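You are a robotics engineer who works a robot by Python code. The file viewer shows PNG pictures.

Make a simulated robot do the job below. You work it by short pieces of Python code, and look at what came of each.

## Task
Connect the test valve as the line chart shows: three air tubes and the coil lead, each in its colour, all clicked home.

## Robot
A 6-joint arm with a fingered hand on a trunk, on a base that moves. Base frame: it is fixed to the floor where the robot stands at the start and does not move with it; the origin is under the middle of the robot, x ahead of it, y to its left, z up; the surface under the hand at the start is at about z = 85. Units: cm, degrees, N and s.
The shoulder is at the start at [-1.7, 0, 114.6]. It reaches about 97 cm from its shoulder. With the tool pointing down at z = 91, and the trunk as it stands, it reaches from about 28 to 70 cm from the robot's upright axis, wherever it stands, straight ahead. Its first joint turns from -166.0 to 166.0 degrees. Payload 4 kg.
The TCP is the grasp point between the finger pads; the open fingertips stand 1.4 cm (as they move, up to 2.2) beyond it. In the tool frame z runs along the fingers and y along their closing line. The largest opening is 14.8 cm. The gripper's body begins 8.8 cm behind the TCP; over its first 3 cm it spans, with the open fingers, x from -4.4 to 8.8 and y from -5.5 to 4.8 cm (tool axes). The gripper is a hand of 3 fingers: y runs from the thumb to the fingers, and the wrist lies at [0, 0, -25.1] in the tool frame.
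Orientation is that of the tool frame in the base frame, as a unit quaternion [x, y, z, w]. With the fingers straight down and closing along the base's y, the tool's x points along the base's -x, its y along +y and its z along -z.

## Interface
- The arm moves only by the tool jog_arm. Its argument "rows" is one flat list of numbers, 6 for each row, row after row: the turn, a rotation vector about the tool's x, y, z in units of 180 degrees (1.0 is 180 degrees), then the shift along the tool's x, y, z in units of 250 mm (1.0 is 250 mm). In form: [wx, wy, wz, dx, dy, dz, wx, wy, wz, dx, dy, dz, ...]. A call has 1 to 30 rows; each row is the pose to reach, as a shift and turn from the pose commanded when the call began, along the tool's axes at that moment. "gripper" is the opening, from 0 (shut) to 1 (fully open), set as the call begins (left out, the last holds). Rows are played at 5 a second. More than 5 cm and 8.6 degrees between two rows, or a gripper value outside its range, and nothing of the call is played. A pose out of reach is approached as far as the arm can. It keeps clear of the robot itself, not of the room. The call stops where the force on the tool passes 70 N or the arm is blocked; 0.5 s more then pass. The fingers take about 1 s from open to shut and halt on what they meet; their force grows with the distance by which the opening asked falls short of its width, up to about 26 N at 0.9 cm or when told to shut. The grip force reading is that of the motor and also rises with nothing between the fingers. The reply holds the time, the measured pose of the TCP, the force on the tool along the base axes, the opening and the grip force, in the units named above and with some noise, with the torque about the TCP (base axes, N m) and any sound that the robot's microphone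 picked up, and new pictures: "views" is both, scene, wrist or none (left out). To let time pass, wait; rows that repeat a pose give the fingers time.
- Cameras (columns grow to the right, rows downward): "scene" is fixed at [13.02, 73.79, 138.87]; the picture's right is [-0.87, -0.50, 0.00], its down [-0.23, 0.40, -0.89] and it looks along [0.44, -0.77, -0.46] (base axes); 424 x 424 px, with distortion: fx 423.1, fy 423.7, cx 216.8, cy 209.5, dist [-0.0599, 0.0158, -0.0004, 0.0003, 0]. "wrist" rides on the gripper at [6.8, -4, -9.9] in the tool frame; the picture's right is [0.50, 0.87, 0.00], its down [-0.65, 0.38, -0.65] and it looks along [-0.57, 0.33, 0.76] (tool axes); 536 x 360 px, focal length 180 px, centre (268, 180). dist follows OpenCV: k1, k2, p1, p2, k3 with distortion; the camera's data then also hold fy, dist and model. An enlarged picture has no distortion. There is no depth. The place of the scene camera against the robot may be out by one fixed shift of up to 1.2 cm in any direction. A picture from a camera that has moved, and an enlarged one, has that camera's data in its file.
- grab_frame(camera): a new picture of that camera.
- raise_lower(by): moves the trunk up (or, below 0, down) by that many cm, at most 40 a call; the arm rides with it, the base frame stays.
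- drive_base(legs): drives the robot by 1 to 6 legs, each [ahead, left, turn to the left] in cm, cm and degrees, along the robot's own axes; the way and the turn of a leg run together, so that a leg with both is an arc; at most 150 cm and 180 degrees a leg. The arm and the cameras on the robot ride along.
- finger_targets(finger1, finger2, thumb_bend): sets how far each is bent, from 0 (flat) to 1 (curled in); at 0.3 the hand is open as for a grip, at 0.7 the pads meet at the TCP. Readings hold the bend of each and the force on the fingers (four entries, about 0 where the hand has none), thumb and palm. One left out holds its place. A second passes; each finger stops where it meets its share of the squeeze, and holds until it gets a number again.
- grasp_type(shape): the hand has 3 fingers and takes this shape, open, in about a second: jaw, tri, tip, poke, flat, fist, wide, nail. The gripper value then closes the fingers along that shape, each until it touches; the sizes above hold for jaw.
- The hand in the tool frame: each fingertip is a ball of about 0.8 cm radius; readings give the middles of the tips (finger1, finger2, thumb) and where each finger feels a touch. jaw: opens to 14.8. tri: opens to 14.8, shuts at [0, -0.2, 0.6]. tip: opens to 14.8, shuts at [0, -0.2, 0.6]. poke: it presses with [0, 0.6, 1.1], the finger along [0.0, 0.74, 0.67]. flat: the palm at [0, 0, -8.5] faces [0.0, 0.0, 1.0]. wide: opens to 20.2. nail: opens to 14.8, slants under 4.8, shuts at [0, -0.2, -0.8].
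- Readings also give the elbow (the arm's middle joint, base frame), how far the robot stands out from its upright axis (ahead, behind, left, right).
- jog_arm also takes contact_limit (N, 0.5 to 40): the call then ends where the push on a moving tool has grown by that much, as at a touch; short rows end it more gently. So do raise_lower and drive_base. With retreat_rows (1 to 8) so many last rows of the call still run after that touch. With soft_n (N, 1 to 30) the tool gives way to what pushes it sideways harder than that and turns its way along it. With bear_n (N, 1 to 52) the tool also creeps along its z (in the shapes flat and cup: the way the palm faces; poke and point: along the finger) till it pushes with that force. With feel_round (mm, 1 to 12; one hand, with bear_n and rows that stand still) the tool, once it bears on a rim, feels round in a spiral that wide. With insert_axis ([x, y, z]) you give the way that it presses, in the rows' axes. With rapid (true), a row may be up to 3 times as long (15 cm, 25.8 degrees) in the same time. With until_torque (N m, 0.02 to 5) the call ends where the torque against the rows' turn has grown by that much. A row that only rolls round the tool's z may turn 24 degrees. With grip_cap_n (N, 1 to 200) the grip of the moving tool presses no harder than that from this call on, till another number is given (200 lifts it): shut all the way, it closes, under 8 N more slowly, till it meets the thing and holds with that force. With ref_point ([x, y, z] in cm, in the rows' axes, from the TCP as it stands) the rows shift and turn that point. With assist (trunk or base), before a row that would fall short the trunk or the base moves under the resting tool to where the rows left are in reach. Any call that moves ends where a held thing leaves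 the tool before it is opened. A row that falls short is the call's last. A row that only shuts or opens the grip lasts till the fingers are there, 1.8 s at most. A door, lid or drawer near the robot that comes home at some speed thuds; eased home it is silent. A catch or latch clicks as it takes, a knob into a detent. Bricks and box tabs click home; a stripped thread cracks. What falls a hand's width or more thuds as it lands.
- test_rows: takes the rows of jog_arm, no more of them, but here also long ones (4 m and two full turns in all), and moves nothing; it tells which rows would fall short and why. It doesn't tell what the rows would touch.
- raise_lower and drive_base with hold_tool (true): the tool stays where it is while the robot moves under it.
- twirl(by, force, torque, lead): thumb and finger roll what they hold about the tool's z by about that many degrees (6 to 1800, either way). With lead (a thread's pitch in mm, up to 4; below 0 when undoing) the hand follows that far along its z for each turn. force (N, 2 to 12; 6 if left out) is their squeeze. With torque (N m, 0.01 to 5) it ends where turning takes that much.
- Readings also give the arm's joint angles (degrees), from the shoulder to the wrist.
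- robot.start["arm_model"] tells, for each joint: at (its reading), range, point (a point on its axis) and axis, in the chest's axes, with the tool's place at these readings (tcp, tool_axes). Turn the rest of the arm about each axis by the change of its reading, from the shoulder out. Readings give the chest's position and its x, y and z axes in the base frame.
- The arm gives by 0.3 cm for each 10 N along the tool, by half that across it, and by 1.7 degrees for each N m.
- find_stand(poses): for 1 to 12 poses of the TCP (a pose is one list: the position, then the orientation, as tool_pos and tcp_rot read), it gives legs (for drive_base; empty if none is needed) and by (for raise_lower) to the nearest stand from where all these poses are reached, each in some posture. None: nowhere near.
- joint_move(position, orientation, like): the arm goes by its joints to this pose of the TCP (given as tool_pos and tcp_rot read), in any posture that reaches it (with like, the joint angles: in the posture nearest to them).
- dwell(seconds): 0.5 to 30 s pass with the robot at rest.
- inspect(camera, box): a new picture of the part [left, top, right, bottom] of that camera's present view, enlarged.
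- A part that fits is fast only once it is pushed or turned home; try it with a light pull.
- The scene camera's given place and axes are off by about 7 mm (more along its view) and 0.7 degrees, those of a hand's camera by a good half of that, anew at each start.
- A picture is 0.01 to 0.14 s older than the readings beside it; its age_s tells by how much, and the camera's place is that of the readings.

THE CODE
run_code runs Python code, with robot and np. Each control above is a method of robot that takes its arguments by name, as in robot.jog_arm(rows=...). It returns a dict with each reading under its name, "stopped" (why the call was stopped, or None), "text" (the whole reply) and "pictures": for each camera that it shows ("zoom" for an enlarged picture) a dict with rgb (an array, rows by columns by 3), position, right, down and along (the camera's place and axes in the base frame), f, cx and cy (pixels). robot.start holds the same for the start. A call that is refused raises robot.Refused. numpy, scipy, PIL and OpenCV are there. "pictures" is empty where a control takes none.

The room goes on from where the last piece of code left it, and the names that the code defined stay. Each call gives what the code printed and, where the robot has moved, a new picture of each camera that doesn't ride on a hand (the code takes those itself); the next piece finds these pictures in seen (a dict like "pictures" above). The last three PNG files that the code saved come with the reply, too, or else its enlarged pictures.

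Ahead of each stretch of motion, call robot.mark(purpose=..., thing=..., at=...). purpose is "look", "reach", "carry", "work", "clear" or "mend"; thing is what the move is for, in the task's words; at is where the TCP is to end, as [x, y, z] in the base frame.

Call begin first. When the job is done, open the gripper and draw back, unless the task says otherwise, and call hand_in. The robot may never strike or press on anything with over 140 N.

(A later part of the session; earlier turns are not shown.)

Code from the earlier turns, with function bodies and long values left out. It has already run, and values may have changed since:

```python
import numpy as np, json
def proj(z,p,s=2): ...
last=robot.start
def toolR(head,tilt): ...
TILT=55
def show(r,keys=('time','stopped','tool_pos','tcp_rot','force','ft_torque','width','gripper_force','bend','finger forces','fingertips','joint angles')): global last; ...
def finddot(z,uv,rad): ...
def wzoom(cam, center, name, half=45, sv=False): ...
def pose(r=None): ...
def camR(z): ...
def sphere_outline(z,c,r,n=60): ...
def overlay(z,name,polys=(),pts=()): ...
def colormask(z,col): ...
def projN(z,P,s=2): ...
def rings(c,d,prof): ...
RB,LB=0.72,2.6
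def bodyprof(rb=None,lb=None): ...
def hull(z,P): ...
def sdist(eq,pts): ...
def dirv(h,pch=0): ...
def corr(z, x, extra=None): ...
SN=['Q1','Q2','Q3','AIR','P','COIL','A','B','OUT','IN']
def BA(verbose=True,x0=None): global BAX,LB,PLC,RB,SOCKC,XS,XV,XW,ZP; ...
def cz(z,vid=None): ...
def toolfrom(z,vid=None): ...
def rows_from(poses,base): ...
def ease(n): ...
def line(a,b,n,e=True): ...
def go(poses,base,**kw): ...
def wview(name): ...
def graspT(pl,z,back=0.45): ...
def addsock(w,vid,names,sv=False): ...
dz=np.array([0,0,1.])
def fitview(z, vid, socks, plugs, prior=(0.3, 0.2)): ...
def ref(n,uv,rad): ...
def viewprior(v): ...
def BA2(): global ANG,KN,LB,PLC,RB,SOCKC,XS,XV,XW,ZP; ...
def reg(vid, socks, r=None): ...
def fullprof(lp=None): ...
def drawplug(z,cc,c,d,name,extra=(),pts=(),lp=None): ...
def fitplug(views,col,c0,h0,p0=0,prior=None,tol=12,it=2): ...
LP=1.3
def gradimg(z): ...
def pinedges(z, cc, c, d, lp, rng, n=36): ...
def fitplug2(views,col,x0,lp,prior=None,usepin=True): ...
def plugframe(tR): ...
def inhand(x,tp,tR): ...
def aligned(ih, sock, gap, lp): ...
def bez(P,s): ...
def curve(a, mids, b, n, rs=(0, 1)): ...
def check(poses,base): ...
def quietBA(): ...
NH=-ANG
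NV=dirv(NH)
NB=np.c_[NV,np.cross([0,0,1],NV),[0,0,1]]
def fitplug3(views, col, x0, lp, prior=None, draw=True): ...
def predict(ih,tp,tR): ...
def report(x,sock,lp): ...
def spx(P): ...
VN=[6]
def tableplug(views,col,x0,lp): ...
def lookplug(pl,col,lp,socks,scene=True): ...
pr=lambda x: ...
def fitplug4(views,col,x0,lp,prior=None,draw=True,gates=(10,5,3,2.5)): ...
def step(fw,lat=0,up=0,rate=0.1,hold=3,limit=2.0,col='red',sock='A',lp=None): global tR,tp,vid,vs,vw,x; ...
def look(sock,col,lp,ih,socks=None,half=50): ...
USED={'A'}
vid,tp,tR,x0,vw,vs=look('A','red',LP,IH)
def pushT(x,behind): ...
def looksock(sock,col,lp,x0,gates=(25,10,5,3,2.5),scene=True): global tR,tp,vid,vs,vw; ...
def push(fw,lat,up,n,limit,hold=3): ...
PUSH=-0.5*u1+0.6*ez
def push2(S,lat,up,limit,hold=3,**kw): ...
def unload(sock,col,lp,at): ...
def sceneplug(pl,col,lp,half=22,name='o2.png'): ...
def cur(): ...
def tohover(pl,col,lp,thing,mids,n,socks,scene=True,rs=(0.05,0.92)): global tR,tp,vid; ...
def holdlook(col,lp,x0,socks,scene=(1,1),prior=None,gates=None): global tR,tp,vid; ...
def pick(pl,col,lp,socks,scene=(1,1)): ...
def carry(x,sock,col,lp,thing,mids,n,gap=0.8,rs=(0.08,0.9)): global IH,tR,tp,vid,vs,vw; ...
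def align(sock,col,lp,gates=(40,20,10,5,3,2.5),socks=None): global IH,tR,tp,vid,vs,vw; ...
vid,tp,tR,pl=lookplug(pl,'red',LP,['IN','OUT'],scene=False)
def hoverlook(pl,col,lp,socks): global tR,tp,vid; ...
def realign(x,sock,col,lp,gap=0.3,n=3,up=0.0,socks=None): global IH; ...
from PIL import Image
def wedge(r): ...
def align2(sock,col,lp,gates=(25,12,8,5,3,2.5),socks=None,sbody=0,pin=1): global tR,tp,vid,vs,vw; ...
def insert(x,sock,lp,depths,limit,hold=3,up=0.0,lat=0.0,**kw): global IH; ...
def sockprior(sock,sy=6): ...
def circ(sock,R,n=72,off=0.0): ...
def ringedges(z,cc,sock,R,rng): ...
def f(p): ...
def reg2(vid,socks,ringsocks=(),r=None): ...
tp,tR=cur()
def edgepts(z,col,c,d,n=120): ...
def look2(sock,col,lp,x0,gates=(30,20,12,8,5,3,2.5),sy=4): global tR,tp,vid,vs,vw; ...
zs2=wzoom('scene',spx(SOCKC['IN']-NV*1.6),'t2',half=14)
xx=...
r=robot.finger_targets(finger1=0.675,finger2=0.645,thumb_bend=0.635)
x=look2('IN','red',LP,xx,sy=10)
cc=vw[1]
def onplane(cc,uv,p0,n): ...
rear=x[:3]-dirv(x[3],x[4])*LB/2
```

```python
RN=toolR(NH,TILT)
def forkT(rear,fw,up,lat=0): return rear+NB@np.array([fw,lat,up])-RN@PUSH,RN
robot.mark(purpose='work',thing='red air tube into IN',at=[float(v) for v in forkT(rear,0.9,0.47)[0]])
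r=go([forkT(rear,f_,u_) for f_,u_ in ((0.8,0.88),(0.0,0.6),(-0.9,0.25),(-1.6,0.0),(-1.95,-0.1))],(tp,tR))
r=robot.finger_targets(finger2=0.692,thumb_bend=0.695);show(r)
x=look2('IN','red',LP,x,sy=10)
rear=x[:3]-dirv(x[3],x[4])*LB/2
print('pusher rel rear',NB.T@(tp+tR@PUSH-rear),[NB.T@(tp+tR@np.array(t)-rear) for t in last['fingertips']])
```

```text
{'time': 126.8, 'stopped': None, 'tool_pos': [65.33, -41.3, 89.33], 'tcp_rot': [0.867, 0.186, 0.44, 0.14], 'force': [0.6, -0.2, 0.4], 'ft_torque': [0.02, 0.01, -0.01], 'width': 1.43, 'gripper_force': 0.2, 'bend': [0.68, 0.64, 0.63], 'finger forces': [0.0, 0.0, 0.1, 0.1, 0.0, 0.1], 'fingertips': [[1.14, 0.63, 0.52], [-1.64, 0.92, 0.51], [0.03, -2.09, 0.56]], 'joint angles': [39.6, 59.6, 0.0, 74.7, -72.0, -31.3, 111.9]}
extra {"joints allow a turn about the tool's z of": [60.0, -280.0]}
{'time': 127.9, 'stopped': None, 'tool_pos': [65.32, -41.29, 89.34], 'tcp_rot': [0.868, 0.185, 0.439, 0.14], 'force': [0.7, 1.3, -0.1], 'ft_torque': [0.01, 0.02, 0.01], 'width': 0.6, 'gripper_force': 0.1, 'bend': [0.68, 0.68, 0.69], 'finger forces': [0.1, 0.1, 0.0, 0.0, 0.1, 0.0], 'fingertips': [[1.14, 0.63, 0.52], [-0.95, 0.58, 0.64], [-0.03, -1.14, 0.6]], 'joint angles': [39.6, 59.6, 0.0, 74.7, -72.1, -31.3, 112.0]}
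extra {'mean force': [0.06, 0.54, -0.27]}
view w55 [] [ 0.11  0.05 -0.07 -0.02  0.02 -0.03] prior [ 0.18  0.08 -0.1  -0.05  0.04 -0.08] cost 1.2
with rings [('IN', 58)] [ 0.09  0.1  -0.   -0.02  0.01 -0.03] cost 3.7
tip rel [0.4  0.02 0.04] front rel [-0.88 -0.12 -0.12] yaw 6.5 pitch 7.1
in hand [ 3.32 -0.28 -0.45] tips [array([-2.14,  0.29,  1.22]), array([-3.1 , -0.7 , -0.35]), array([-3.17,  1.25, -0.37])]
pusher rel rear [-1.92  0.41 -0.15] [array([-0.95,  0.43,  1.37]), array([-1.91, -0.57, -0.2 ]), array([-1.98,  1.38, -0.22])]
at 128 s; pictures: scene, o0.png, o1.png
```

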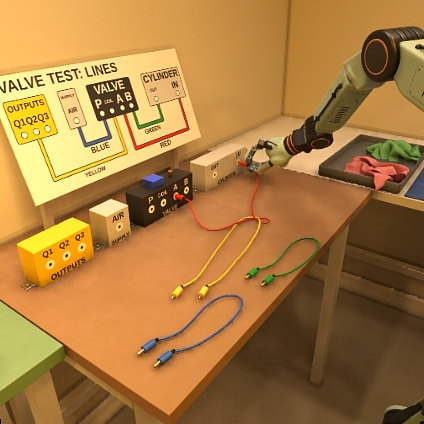

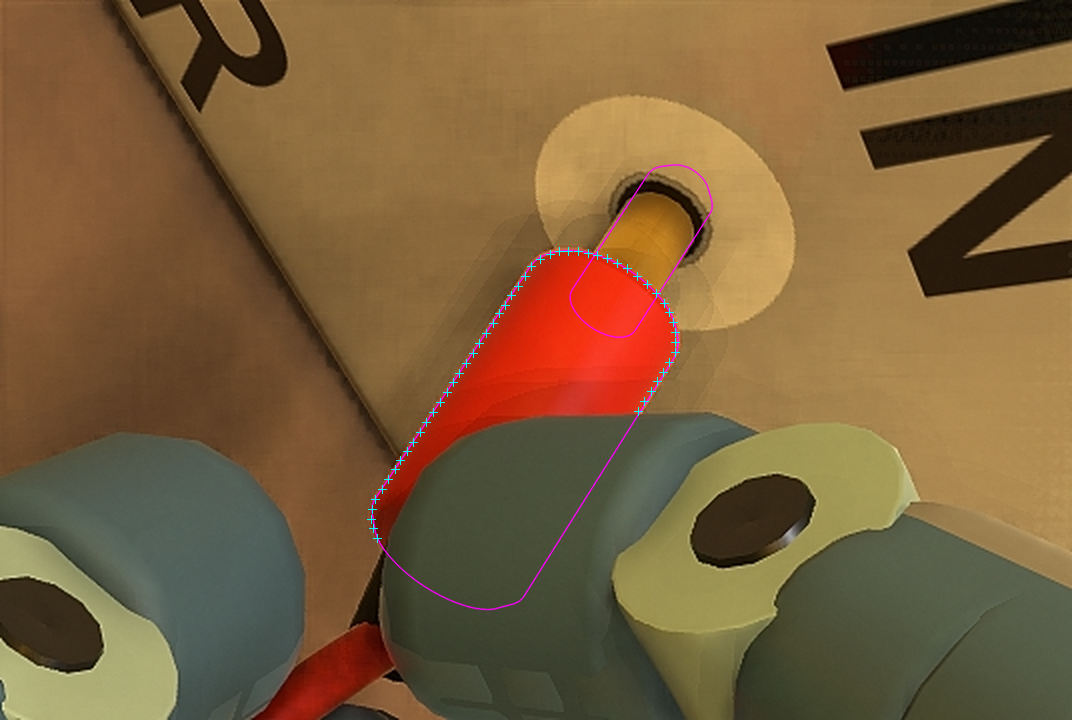

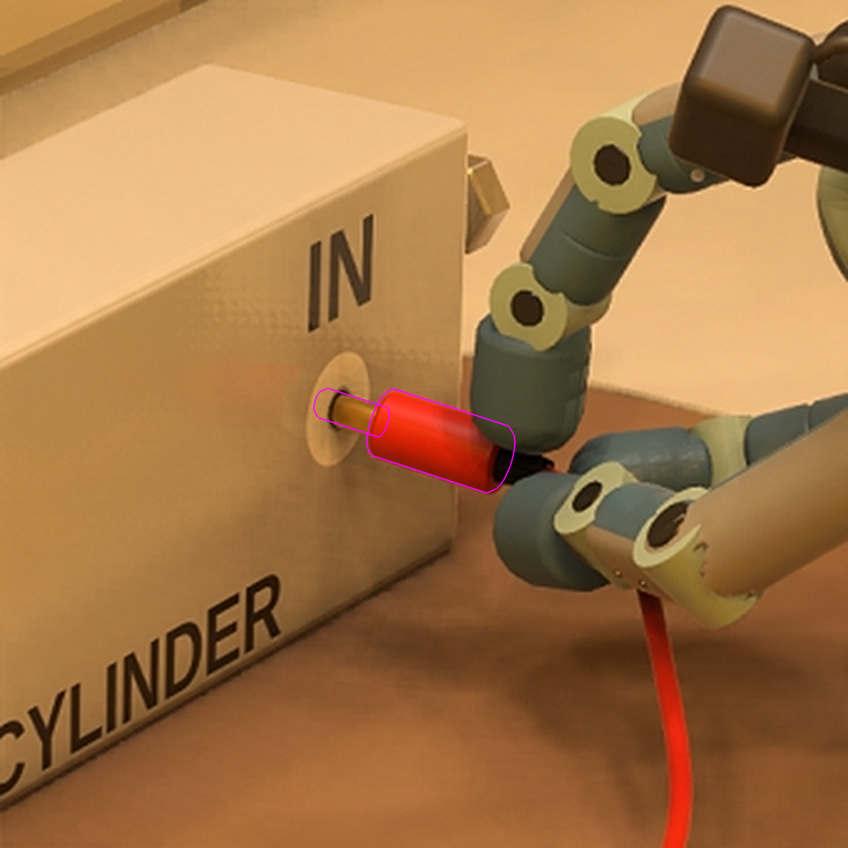

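```python
def forkpath(rear,sock,S,lat0=0.0,up0=0.0):
    o=NB.T@(SOCKC[sock]-rear);P=[]
    for s in S:
        t=np.clip((s+1.0)/1.1,0,1);t=t*t*(3-2*t);t=0.1+0.9*t if s>-1.2 else 0.0
        P.append(forkT(rear,s,o[2]*t+up0*t-0.07*(1-t)*min(1,abs(o[2])/0.4),o[1]*t+lat0))
    return P
P=forkpath(rear,'IN',[-1.7,-1.45,-1.2,-0.95,-0.75,-0.6,-0.45,-0.3,-0.15,0.0,0.12,0.24])
print(np.array([NB.T@(p[0]+RN@PUSH-rear) for p in P]))
r=go(P+[P[-1]]*2,(tp,tR),contact_limit=14);print('force',NB.T@np.array(r.get('mean force',r['force'])),r.get('heard'))
x=look2('IN','red',LP,np.r_[SOCKC['IN']-NV*(LB/2+0.55),NH+1,1],sy=6)
rear=x[:3]-dirv(x[3],x[4])*LB/2
print('pusher rel rear',NB.T@(tp+tR@PUSH-rear),[NB.T@(tp+tR@np.array(t)-rear) for t in last['fingertips']])
```

```text
[[-1.7   0.   -0.07]
 [-1.45 -0.   -0.07]
 [-1.2  -0.   -0.07]
 [-0.95  0.04 -0.02]
 [-0.75  0.09  0.04]
 [-0.6   0.15  0.11]
 [-0.45  0.22  0.2 ]
 [-0.3   0.29  0.29]
 [-0.15  0.35  0.36]
 [-0.    0.38  0.41]
 [ 0.12  0.39  0.42]
 [ 0.24  0.39  0.42]]
{'time': 130.4, 'stopped': "stopped in row 10: the force on the tool changed by as much as was asked; the commanded pose now lies on the row's line, as far along as the tool got", 'tool_pos': [66.04, -41.74, 89.71], 'tcp_rot': [0.869, 0.182, 0.436, 0.145], 'force': [-5.8, 0.8, 0.1], 'ft_torque': [-0.01, 0.05, -0.01], 'width': 0.57, 'gripper_force': 1.5, 'bend': [0.68, 0.68, 0.69], 'finger forces': [0.0, 3.0, 0.0, 0.1, 0.1, 0.0], 'fingertips': [[1.14, 0.63, 0.52], [-1.31, 0.01, 0.62], [-0.03, -1.14, 0.6]], 'joint angles': [39.1, 60.1, 0.0, 72.4, -74.4, -29.7, 115.1]}
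extra {'touch': [None, [-0.92, 0.22, 0.98], None], "joints allow a turn about the tool's z of": [50.0, -280.0], 'stopped in row 10': "the force on the tool changed by as much as was asked; the commanded pose now lies on the row's line, as far along as the tool got"}
force [-5.85  0.21  0.1 ] None
view w56 [] [ 0.04 -0.04 -0.21 -0.01 -0.04 -0.05] prior [ 0.06 -0.06 -0.33 -0.02 -0.09 -0.12] cost 2.6
with rings [('IN', 61)] [ 0.08  0.02 -0.17 -0.01 -0.04 -0.03] cost 5.4
tip rel [ 0.55 -0.01 -0.03] front rel [-0.74 -0.03  0.06] yaw 0.9 pitch -4.0
in hand [ 2.58  0.27 -0.45] tips [array([-1.4 , -0.23,  1.23]), array([-2.73, -0.92, -0.81]), array([-2.42,  0.72, -0.37])]
pusher rel rear [-1.17 -0.24 -0.37] [array([-0.2 , -0.22,  1.15]), array([-1.53, -0.9 , -0.89]), array([-1.22,  0.74, -0.45])]
at 130 s; pictures: scene, o0.png, o1.png
```

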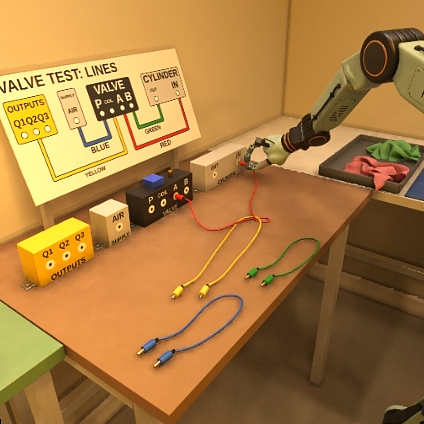

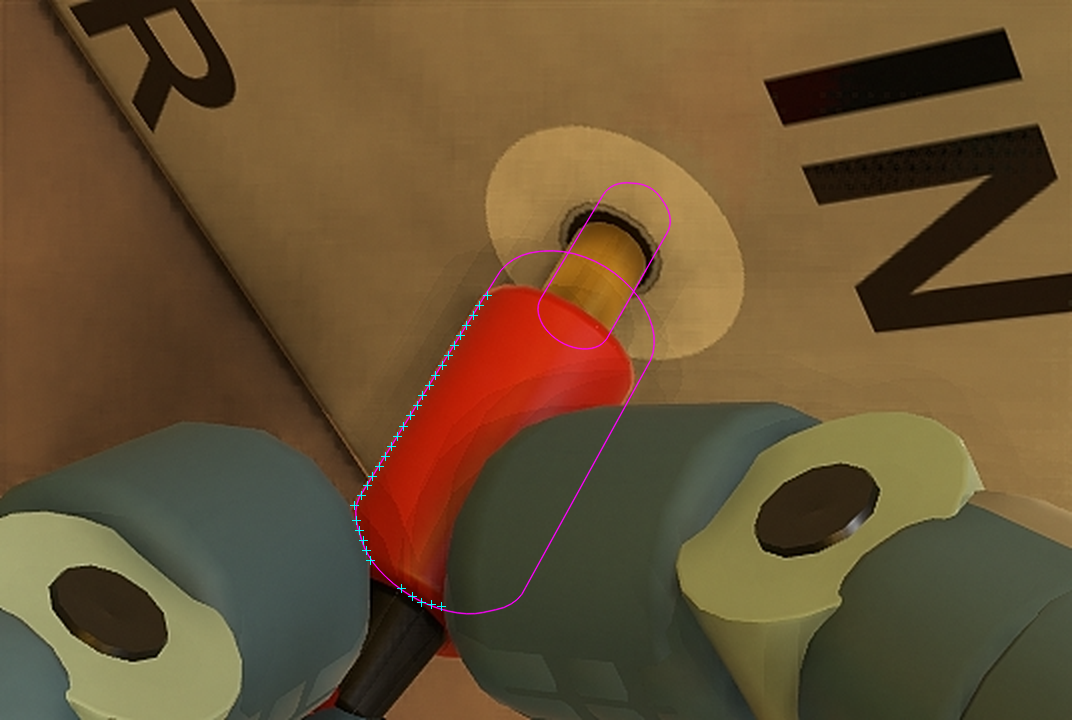

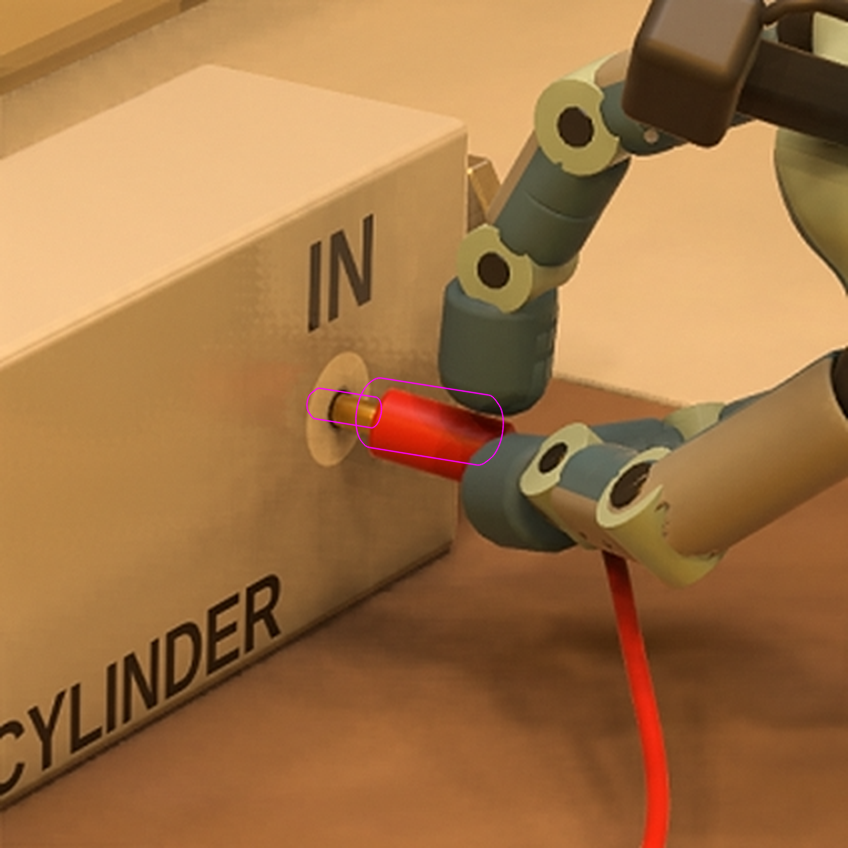

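```python
x0=np.r_[SOCKC['IN']+NB@np.array([-2.1,-0.35,-0.2]),NH+9,6]
x,sd=fitplug4([vw,vs[:2]+(1,0)],'red',x0,LP,prior=sockprior('IN',15),gates=(30,20,12,8,5,3,2.5));report(x,'IN',LP);print(sd)
rear=x[:3]-dirv(x[3],x[4])*LB/2
print('rear rel',NB.T@(rear-SOCKC['IN']),'pusher rel rear',NB.T@(tp+tR@PUSH-rear),[NB.T@(tp+tR@np.array(t)-rear) for t in last['fingertips']],'touch',NB.T@(tp+tR@np.array(last['touch'][1])-rear))
print(last['text'])
```

```text
tip rel [0.46 0.04 0.04] front rel [-0.81 -0.17 -0.13] yaw 9.3 pitch 7.4
[0.01 0.01 0.01 0.45 0.49]
rear rel [-3.17 -0.55 -0.44] pusher rel rear [-1.15  0.25  0.3 ] [array([-0.17,  0.27,  1.82]), array([-1.5 , -0.41, -0.22]), array([-1.2 ,  1.23,  0.22])] touch [-0.95 -0.4  -0.07]
time: 130.4
tool_pos: [66.04, -41.74, 89.71]
tcp_rot: [0.869, 0.182, 0.436, 0.145]
force: [-5.8, 0.8, 0.1]
ft_torque: [-0.01, 0.05, -0.01]
width: 0.57
gripper_force: 1.5
shape: fingers
bend: [0.68, 0.68, 0.69]
finger forces: [0.0, 3.0, 0.0, 0.1, 0.1, 0.0]
fingertips: [[1.14, 0.63, 0.52], [-1.31, 0.01, 0.62], [-0.03, -1.14, 0.6]]
touch: [-, [-0.92, 0.22, 0.98], -]
joint angles: [39.1, 60.1, 0.0, 72.4, -74.4, -29.7, 115.1]
elbow: [26.8, -21.84, 127.19]
joints allow a turn about the tool's z of: [50.0, -280.0]
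trunk travel left (down, up): [-29.4, 2.3]
robot x, y, heading: [0.23, 0.36, -0.1]
stands out: [68.4, 26.2, 34.5, 46.2]
chest position: [-4.66, -0.11, 114.94]
chest axes: [[0.9942, 0.0002, -0.1073], [-0.0002, 1.0, 0.0], [0.1073, 0.0, 0.9942]]
stopped in row 10: the force on the tool changed by as much as was asked; the commanded pose now lies on the row's line, as far along as the tool got
at 130 s; pictures: o0.png, o1.png
```

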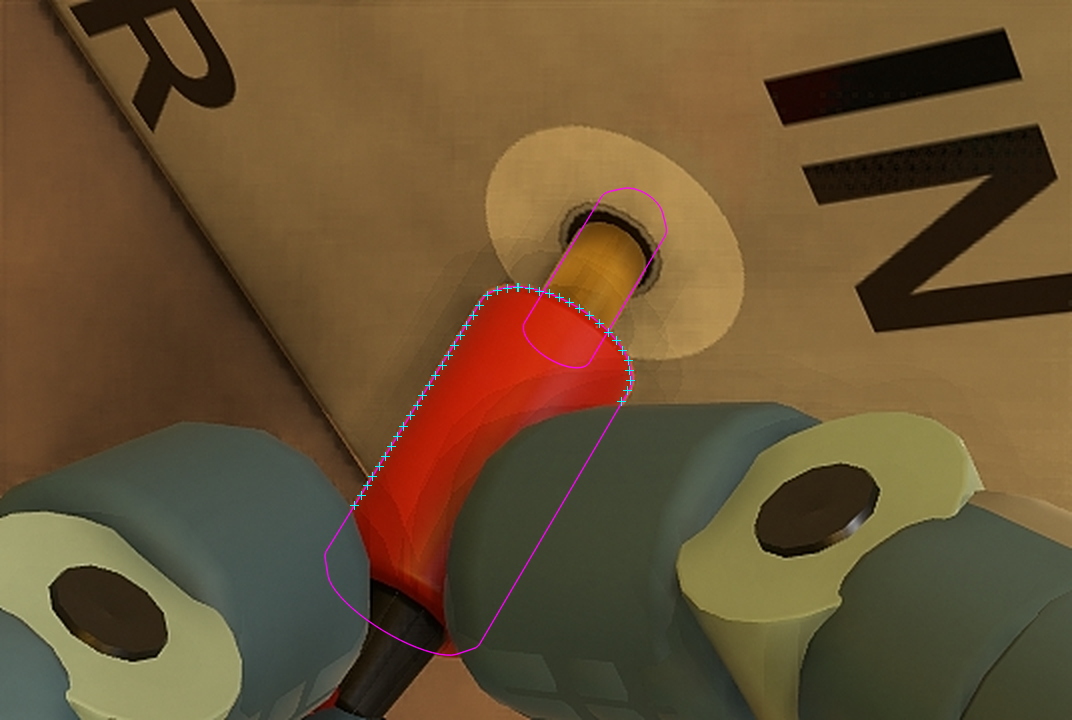

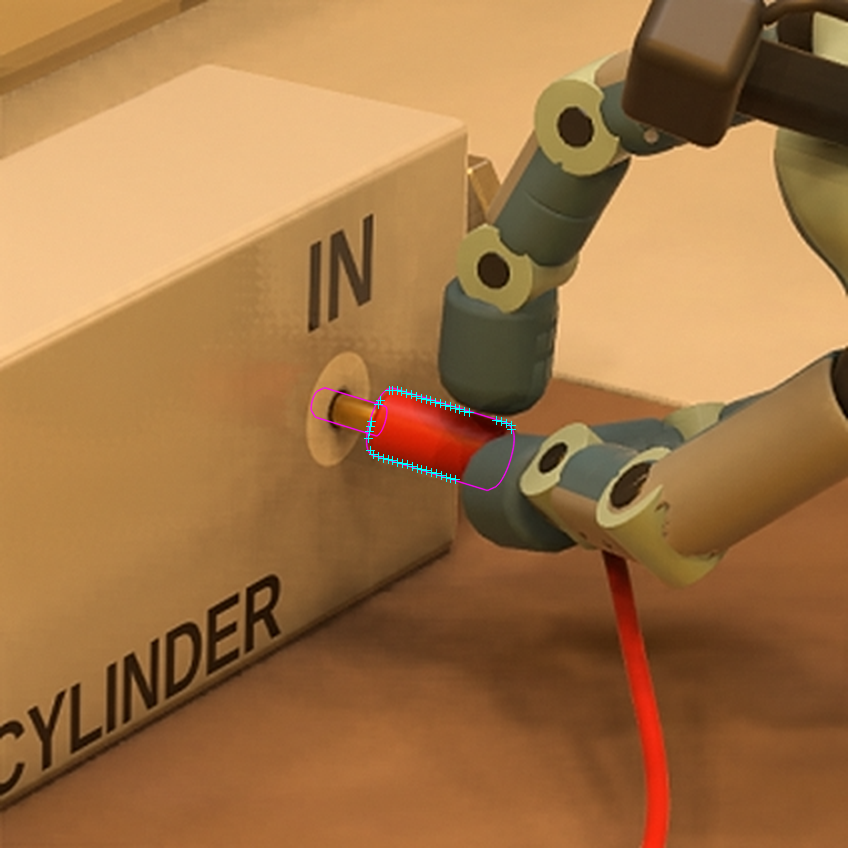

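```python
robot.mark(purpose='mend',thing='red air tube, cocked in IN',at=[float(v) for v in tp+NB@np.array([0,0.65,0.5])])
P=[(tp+NB@np.array([-0.05*t,0.65*t,0.5*t]),tR) for t in (0.17,0.34,0.5,0.67,0.84,1,1,1)]
r=go(P,(tp,tR),contact_limit=5);print('force',NB.T@np.array(r.get('mean force',r['force'])),r.get('heard'))
def look3(sock,col,lp,x0,sy=10,sb=1):
    global tp,tR,vid,vw,vs,rear
    VN[0]+=1;vid='w%d'%VN[0];w=wview(vid);i=SN.index(sock)
    reg2(vid,[s for s in SN[max(0,i-2):i+3] if s not in USED],[sock]);tp,tR=toolfrom(w,vid)
    z=wzoom('wrist',proj(cz(w,vid),x0[:3],1),vid+'p',half=55);zs=wzoom('scene',spx(SOCKC[sock]-NV*2),vid+'s',half=24)
    vw=(z,cz(z,vid),1,0);vs=(zs,cz(zs),sb,0)
    x,sd=fitplug4([vw,vs],col,x0,lp,prior=sockprior(sock,sy),gates=(50,30,20,12,8,5,3,2.5));report(x,sock,lp)
    rear=x[:3]-dirv(x[3],x[4])*LB/2
    print('sd',sd,'rear rel',NB.T@(rear-SOCKC[sock]),'pusher rel rear',NB.T@(tp+tR@PUSH-rear),'tips',[NB.T@(tp+tR@np.array(t)-rear) for t in last['fingertips']])
    return x
x=look3('IN','red',LP,np.r_[SOCKC['IN']-NV*(LB/2+0.75),NH+2,2])
```

```text
{'time': 132.2, 'stopped': None, 'tool_pos': [66.28, -40.87, 90.11], 'tcp_rot': [0.868, 0.185, 0.439, 0.142], 'force': [-3.0, 0.0, -0.4], 'ft_torque': [-0.02, 0.02, -0.02], 'width': 0.61, 'gripper_force': 1.5, 'bend': [0.68, 0.69, 0.69], 'finger forces': [0.1, 2.8, 0.0, 0.0, 0.0, 0.0], 'fingertips': [[1.14, 0.63, 0.52], [-1.18, 0.02, 0.63], [-0.03, -1.14, 0.6]], 'joint angles': [38.8, 59.3, 0.0, 73.7, -73.4, -30.1, 114.2]}
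extra {'mean force': [-3.55, 0.24, -0.39], 'touch': [None, [-0.87, 0.04, 1.17], None], "joints allow a turn about the tool's z of": [60.0, -280.0]}
force [-3.56 -0.12 -0.39] None
view w57 [] [ 0.13  0.03 -0.15 -0.05 -0.   -0.03] prior [ 0.2   0.04 -0.24 -0.13 -0.   -0.07] cost 2.3
with rings [('IN', 42)] [ 0.09  0.02 -0.12 -0.06  0.01 -0.03] cost 3.8
tip rel [ 0.69 -0.01  0.02] front rel [-0.61  0.04 -0.04] yaw -2.4 pitch 2.7
sd [0.01 0.01 0.01 0.4  0.52] rear rel [-3.01  0.15 -0.16] pusher rel rear [-1.28  0.33  0.38] tips [array([-0.31,  0.36,  1.9 ]), array([-1.55, -0.27, -0.06]), array([-1.33,  1.31,  0.3 ])]
at 132 s; pictures: scene, o0.png, o1.png
```

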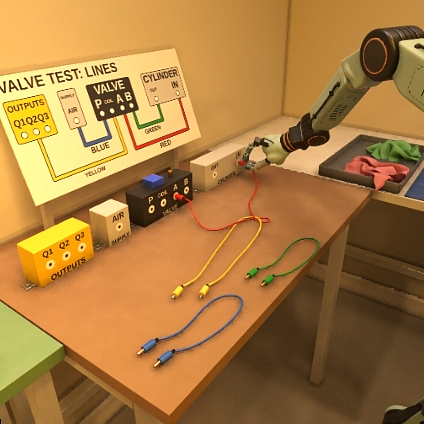

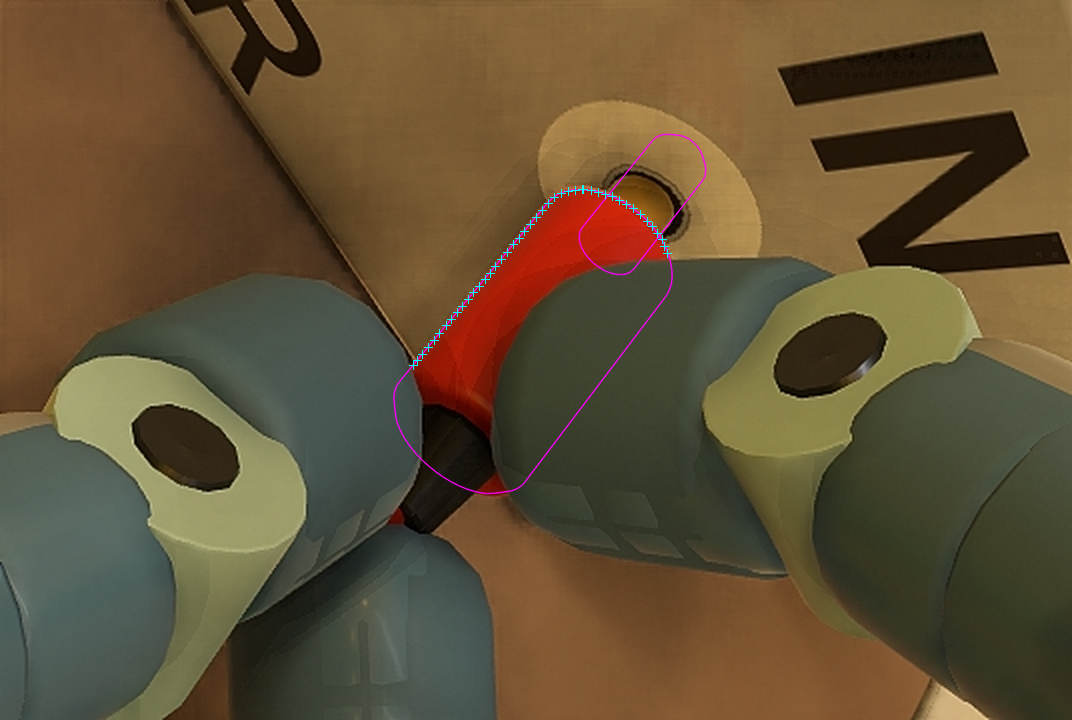

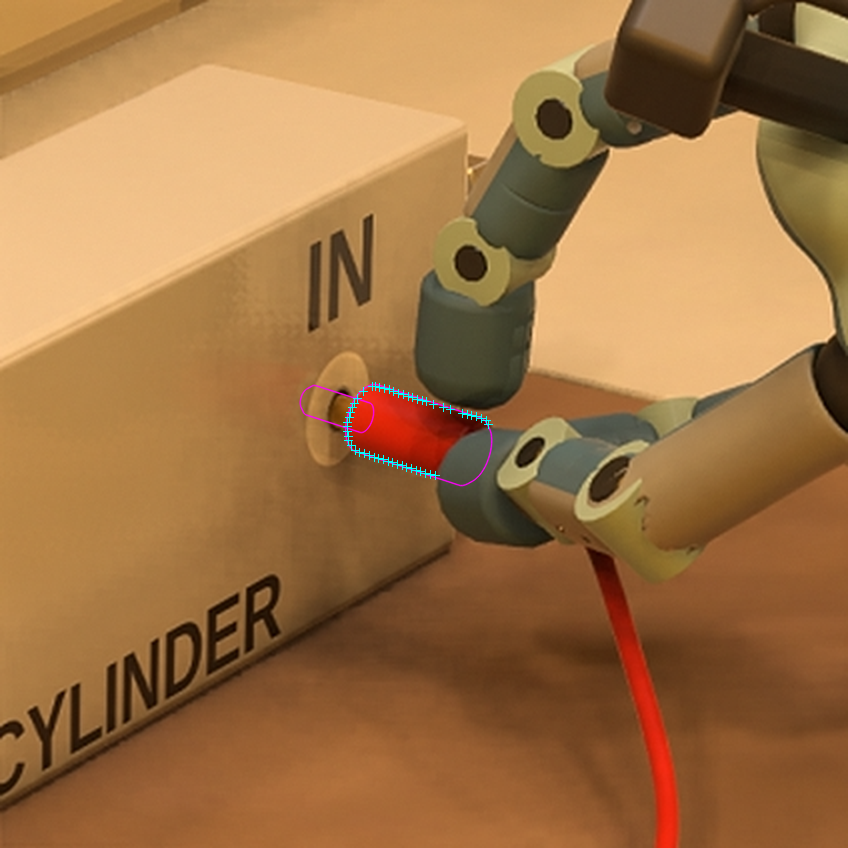

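```python
robot.mark(purpose='work',thing='red air tube into IN',at=[float(v) for v in forkT(rear,0.65,0.15,-0.15)[0]])
P=[forkT(rear,f_,u_,l_) for f_,l_,u_ in ((-1.6,0.3,0.33),(-1.85,0.15,0.2),(-1.8,0.0,0.1),(-1.5,0.0,0.08),(-1.25,0,0.08),(-1.0,-0.02,0.1),(-0.8,-0.05,0.12),(-0.62,-0.08,0.14),(-0.48,-0.1,0.16))]
r=go(P+[P[-1]]*2,(tp,tR),contact_limit=9);print('force',NB.T@np.array(r.get('mean force',r['force'])),r.get('heard'))
x=look3('IN','red',LP,x)
```

```text
{'time': 134.4, 'stopped': "stopped in row 9: the force on the tool changed by as much as was asked; the commanded pose now lies on the row's line, as far along as the tool got", 'tool_pos': [66.15, -41.21, 89.88], 'tcp_rot': [0.868, 0.186, 0.437, 0.145], 'force': [-4.2, 1.8, 0.3], 'ft_torque': [0.01, 0.07, 0.0], 'width': 0.61, 'gripper_force': 0.9, 'bend': [0.68, 0.68, 0.69], 'finger forces': [0.0, 2.4, 0.1, 0.1, 0.0, 0.0], 'fingertips': [[1.14, 0.63, 0.52], [-1.18, 0.02, 0.63], [-0.03, -1.14, 0.6]], 'joint angles': [38.9, 59.9, 0.0, 72.9, -73.5, -29.8, 114.0]}
extra {'touch': [None, [-0.74, 0.08, 1.01], None], "joints allow a turn about the tool's z of": [60.0, -280.0], 'stopped in row 9': "the force on the tool changed by as much as was asked; the commanded pose now lies on the row's line, as far along as the tool got"}
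force [-4.36  1.36  0.3 ] None
view w58 [] [-0.01  0.04 -0.09  0.   -0.03 -0.  ] prior [-0.01  0.06 -0.15  0.   -0.08 -0.  ] cost 0.6
with rings [('IN', 50)] [ 0.01 -0.01 -0.08 -0.01 -0.04 -0.01] cost 3.4
tip rel [0.7  0.01 0.04] front rel [-0.59 -0.01 -0.1 ] yaw 1.0 pitch 6.1
sd [0.01 0.01 0.01 0.42 0.53] rear rel [-2.99 -0.06 -0.35] pusher rel rear [-1.25  0.16  0.29] tips [array([-0.28,  0.19,  1.81]), array([-1.52, -0.45, -0.14]), array([-1.3 ,  1.13,  0.21])]
at 134 s; pictures: scene, o0.png, o1.png
```

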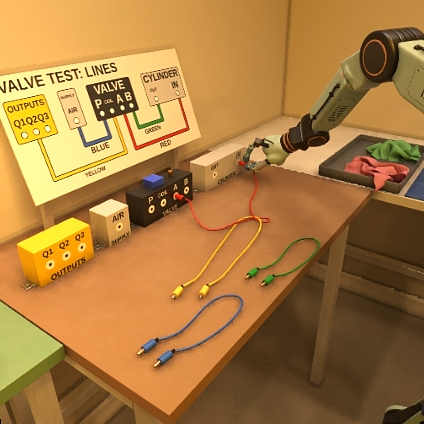

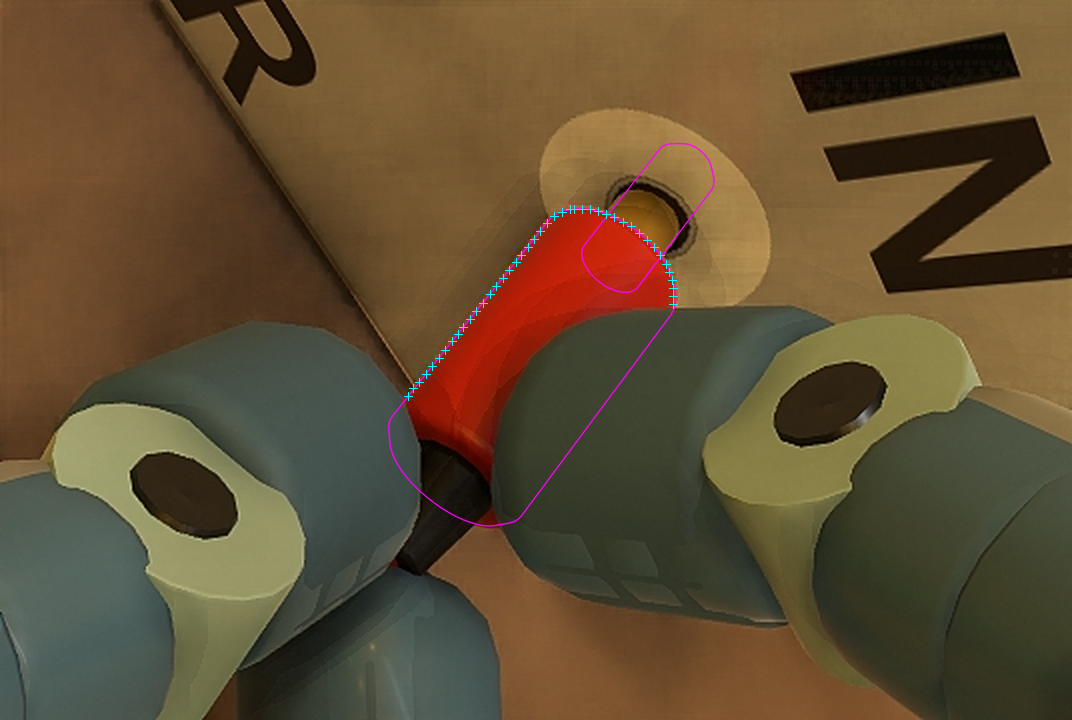

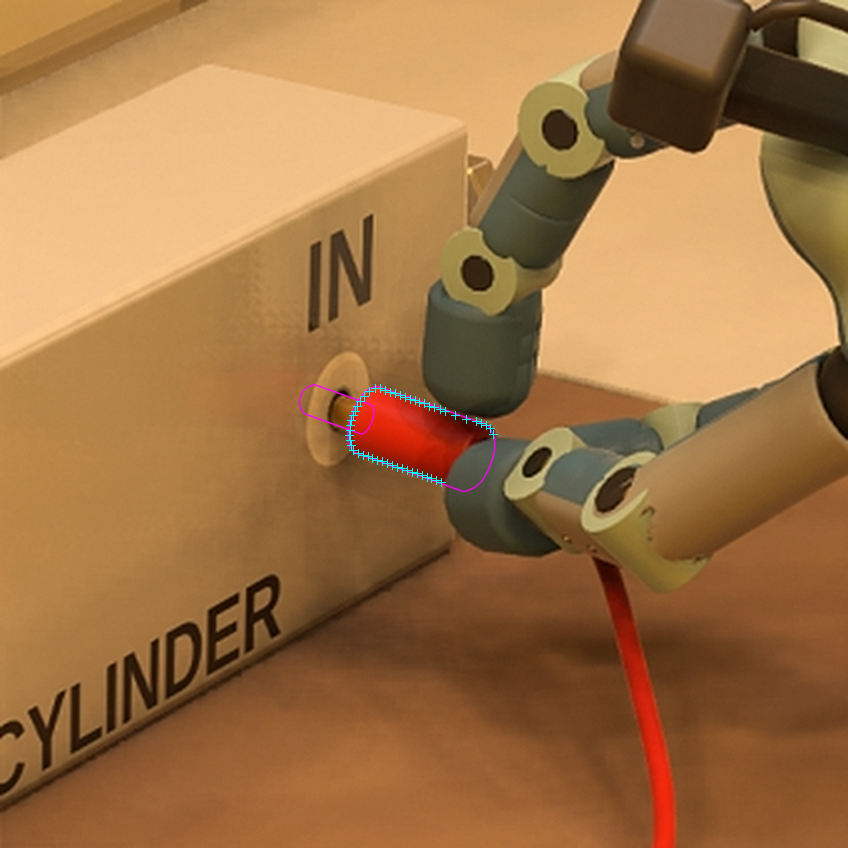

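```python
S=[(0.0,0.06,0.15),(0.05,0.12,0.3),(0.15,0.17,0.42),(0.3,0.2,0.5),(0.45,0.2,0.52),(0.6,0.2,0.53),(0.75,0.2,0.54),(0.9,0.2,0.55),(1.05,0.2,0.55),(1.2,0.2,0.55),(1.35,0.2,0.55),(1.5,0.2,0.55)]
P=[(tp+NB@np.array(s),tR) for s in S]
r=go(P+[P[-1]]*2,(tp,tR),contact_limit=18);print('force',NB.T@np.array(r.get('mean force',r['force'])),r.get('heard'))
x=look3('IN','red',LP,np.r_[SOCKC['IN']-NV*(LB/2+0.2),NH,0])
```

```text
{'time': 137.5, 'stopped': None, 'tool_pos': [67.29, -41.2, 90.34], 'tcp_rot': [0.869, 0.186, 0.436, 0.144], 'force': [-13.5, 3.9, 1.0], 'ft_torque': [0.05, 0.15, 0.03], 'width': 0.37, 'gripper_force': 7.3, 'bend': [0.68, 0.65, 0.7], 'finger forces': [0.0, 3.7, 0.0, 0.0, 10.6, 0.1], 'fingertips': [[1.14, 0.63, 0.52], [-1.64, 0.27, 0.89], [0.0, -0.86, 0.62]], 'joint angles': [38.2, 60.5, 0.0, 70.1, -77.1, -28.7, 118.4]}
extra {'mean force': [-12.84, 3.48, 0.79], 'touch': [None, [-1.16, 0.1, 0.85], [-0.15, -0.49, 1.0]], "joints allow a turn about the tool's z of": [50.0, -290.0]}
force [-13.13   2.15   0.79] None
view w59 [] [-0.   -0.03 -0.08 -0.01 -0.   -0.06] prior [-0.01 -0.05 -0.13 -0.02 -0.01 -0.14] cost 0.8
with rings [('IN', 33)] [ 0.04 -0.06  0.02 -0.03 -0.01 -0.05] cost 2.8
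tip rel [0.98 0.01 0.03] front rel [-0.32  0.02  0.02] yaw -0.5 pitch 0.5
sd [0.01 0.01 0.01 0.58 0.77] rear rel [-2.73  0.05 -0.01] pusher rel rear [-0.37  0.24  0.49] tips [array([0.6 , 0.27, 2.01]), array([-0.59, -0.82, -0.31]), array([-0.32,  0.98,  0.54])]
at 138 s; pictures: scene, o0.png, o1.png
```

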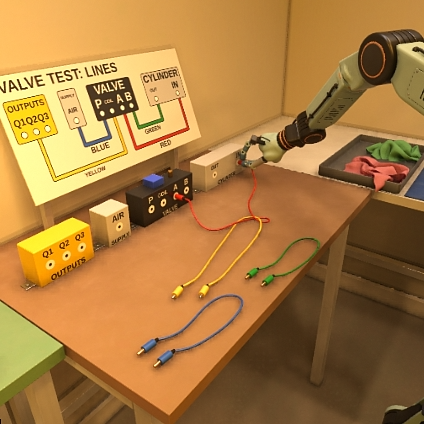

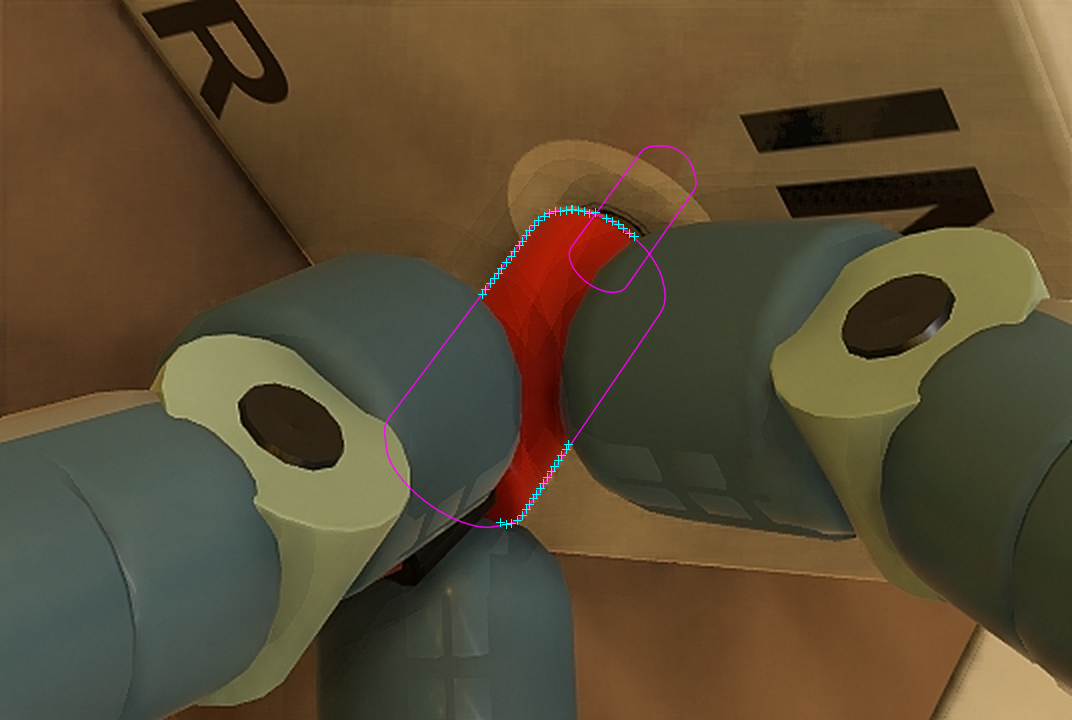

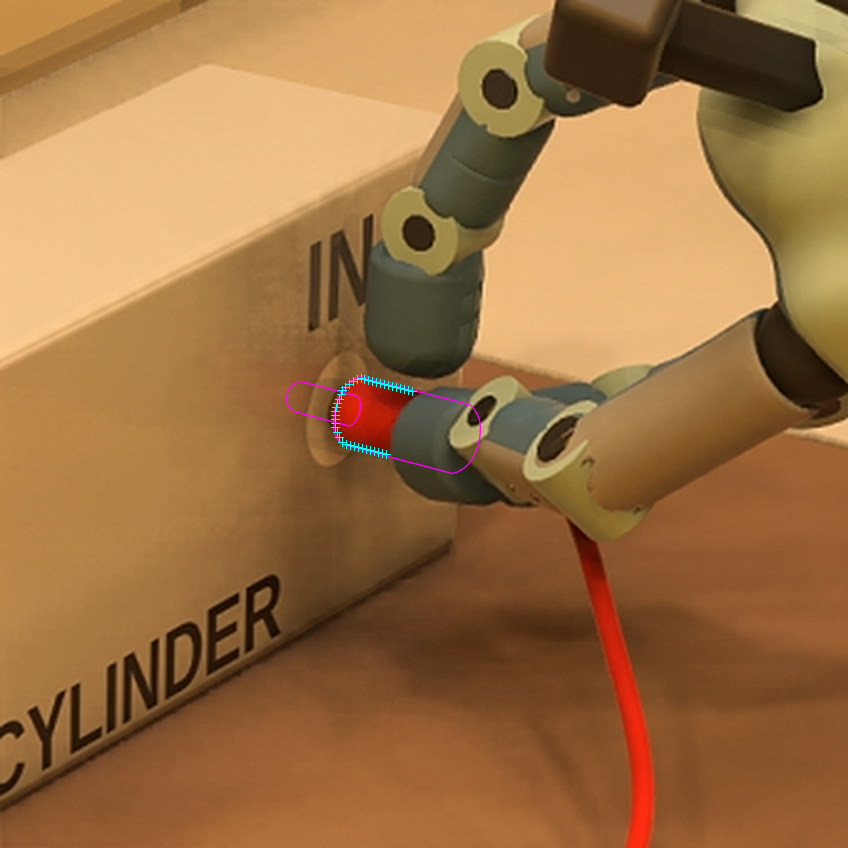

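```python
r=push2([0.12,0.24,0.36,0.48,0.6],0.0,-0.08,limit=10,hold=2);print(r.get('heard'))
x=look3('IN','red',LP,np.r_[SOCKC['IN']-NV*(LB/2+0.05),NH,0])
```

```text
{'time': 139.1, 'stopped': None, 'tool_pos': [67.63, -41.22, 90.39], 'tcp_rot': [0.869, 0.187, 0.435, 0.144], 'force': [-15.6, 4.1, 0.7], 'ft_torque': [0.02, 0.14, 0.06], 'width': 0.36, 'gripper_force': 8.3, 'bend': [0.68, 0.65, 0.7], 'finger forces': [0.1, 4.3, 0.1, 0.0, 12.3, 0.1], 'fingertips': [[1.14, 0.63, 0.52], [-1.64, 0.27, 0.89], [0.0, -0.76, 0.59]], 'joint angles': [38.0, 61.1, 0.0, 68.7, -78.2, -28.3, 119.9]}
extra {'mean force': [-15.91, 4.0, 0.87], 'touch': [None, [-1.1, 0.18, 0.91], [-0.21, -0.46, 0.86]], "joints allow a turn about the tool's z of": [50.0, -290.0], 'heard': 'snap'}
force (socket axes) [-16.23   2.36   0.87]
['heard: snap']
snap
view w60 [] [ 0.01  0.08 -0.06 -0.    0.01  0.01] prior [ 0.02  0.13 -0.1  -0.    0.02  0.04] cost 0.5
with rings [('IN', 31)] [ 0.1   0.09 -0.03 -0.   -0.02  0.03] cost 2.8
tip rel [1.37 0.05 0.06] front rel [ 0.08  0.   -0.  ] yaw 2.2 pitch 2.7
sd [0.01 0.01 0.02 0.73 0.93] rear rel [-2.33 -0.09 -0.11] pusher rel rear [-0.38  0.37  0.56] tips [array([0.6 , 0.4 , 2.07]), array([-0.6 , -0.69, -0.24]), array([-0.32,  1.03,  0.66])]
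at 139 s; pictures: scene, o0.png, o1.png
```

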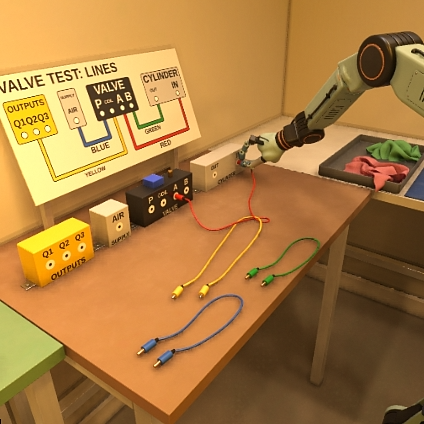

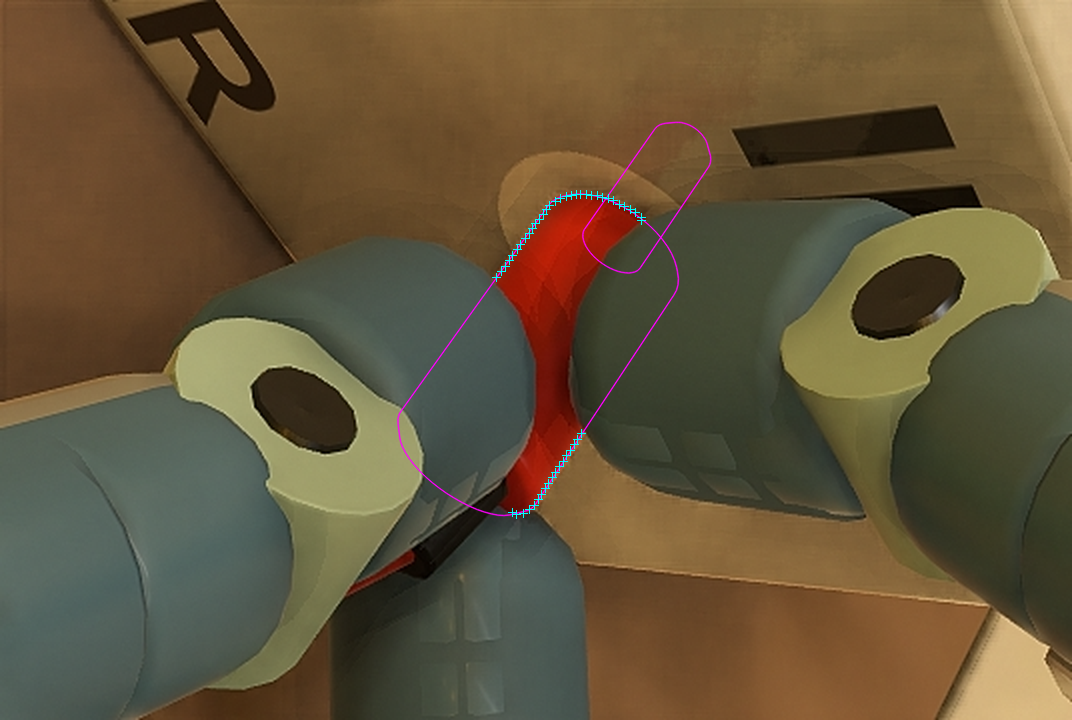

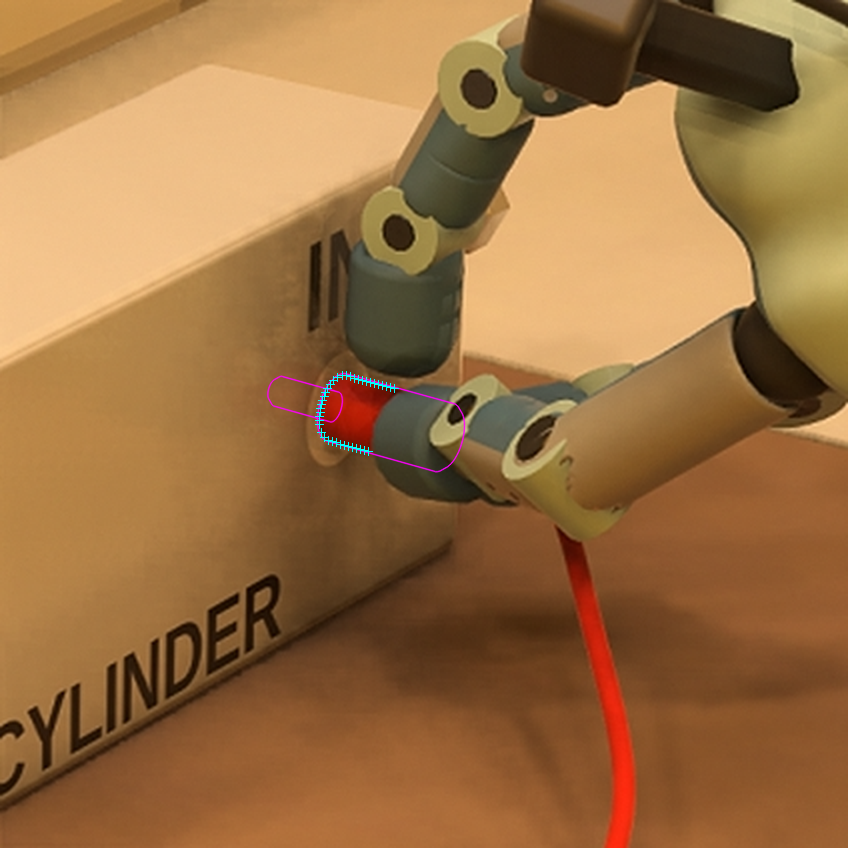

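```python
robot.mark(purpose='clear',thing='red air tube in IN',at=[float(v) for v in tp-NV*2.0])
r=go([(tp-NV*s+dz*h,tR) for s,h in ((0.3,0),(0.7,-0.1),(1.1,-0.1),(1.5,0),(2.0,0.3))],(tp,tR))
x=look3('IN','red',LP,np.r_[SOCKC['IN']-NV*(LB/2),NH,0],sy=3)
s=robot.inspect(camera='scene',box=[120,150,340,370]);Image.fromarray(s['pictures']['zoom']['rgb']).resize((1100,1100),Image.LANCZOS).save('s.png')
```

```text
{'time': 140.9, 'stopped': 'stopped in row 5: the held thing left the tool; the commanded pose is now the measured one', 'tool_pos': [66.57, -40.97, 90.57], 'tcp_rot': [0.868, 0.185, 0.438, 0.145], 'force': [0.1, 0.8, 0.2], 'ft_torque': [-0.01, -0.03, 0.01], 'width': 0.17, 'gripper_force': 0.2, 'bend': [0.68, 0.66, 0.7], 'finger forces': [0.1, 0.3, 0.0, 0.0, 0.0, 0.0], 'fingertips': [[1.14, 0.63, 0.52], [-1.22, 0.67, 0.82], [-0.03, -0.58, 0.48]], 'joint angles': [38.5, 59.2, 0.0, 73.1, -73.8, -29.5, 114.6]}
extra {"joints allow a turn about the tool's z of": [60.0, -280.0], 'stopped in row 5': 'the held thing left the tool; the commanded pose is now the measured one'}
view w61 [] [ 0.   -0.03 -0.08  0.04 -0.05 -0.1 ] prior [ 0.01 -0.04 -0.13  0.09 -0.13 -0.24] cost 2.0
with rings [('IN', 40)] [-0.02 -0.04 -0.12  0.04 -0.04 -0.1 ] cost 3.2
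tip rel [ 1.37 -0.    0.  ] front rel [ 0.07 -0.01 -0.01] yaw 0.3 pitch 0.7
sd [0.01 0.01 0.01 0.48 0.55] rear rel [-2.34 -0.02 -0.04] pusher rel rear [-1.57  0.46  0.6 ] tips [array([-0.6 ,  0.49,  2.12]), array([-1.52, -0.73,  0.3 ]), array([-1.56,  0.95,  0.82])]
at 141 s; pictures: scene, o0.png, o1.png, s.png
```

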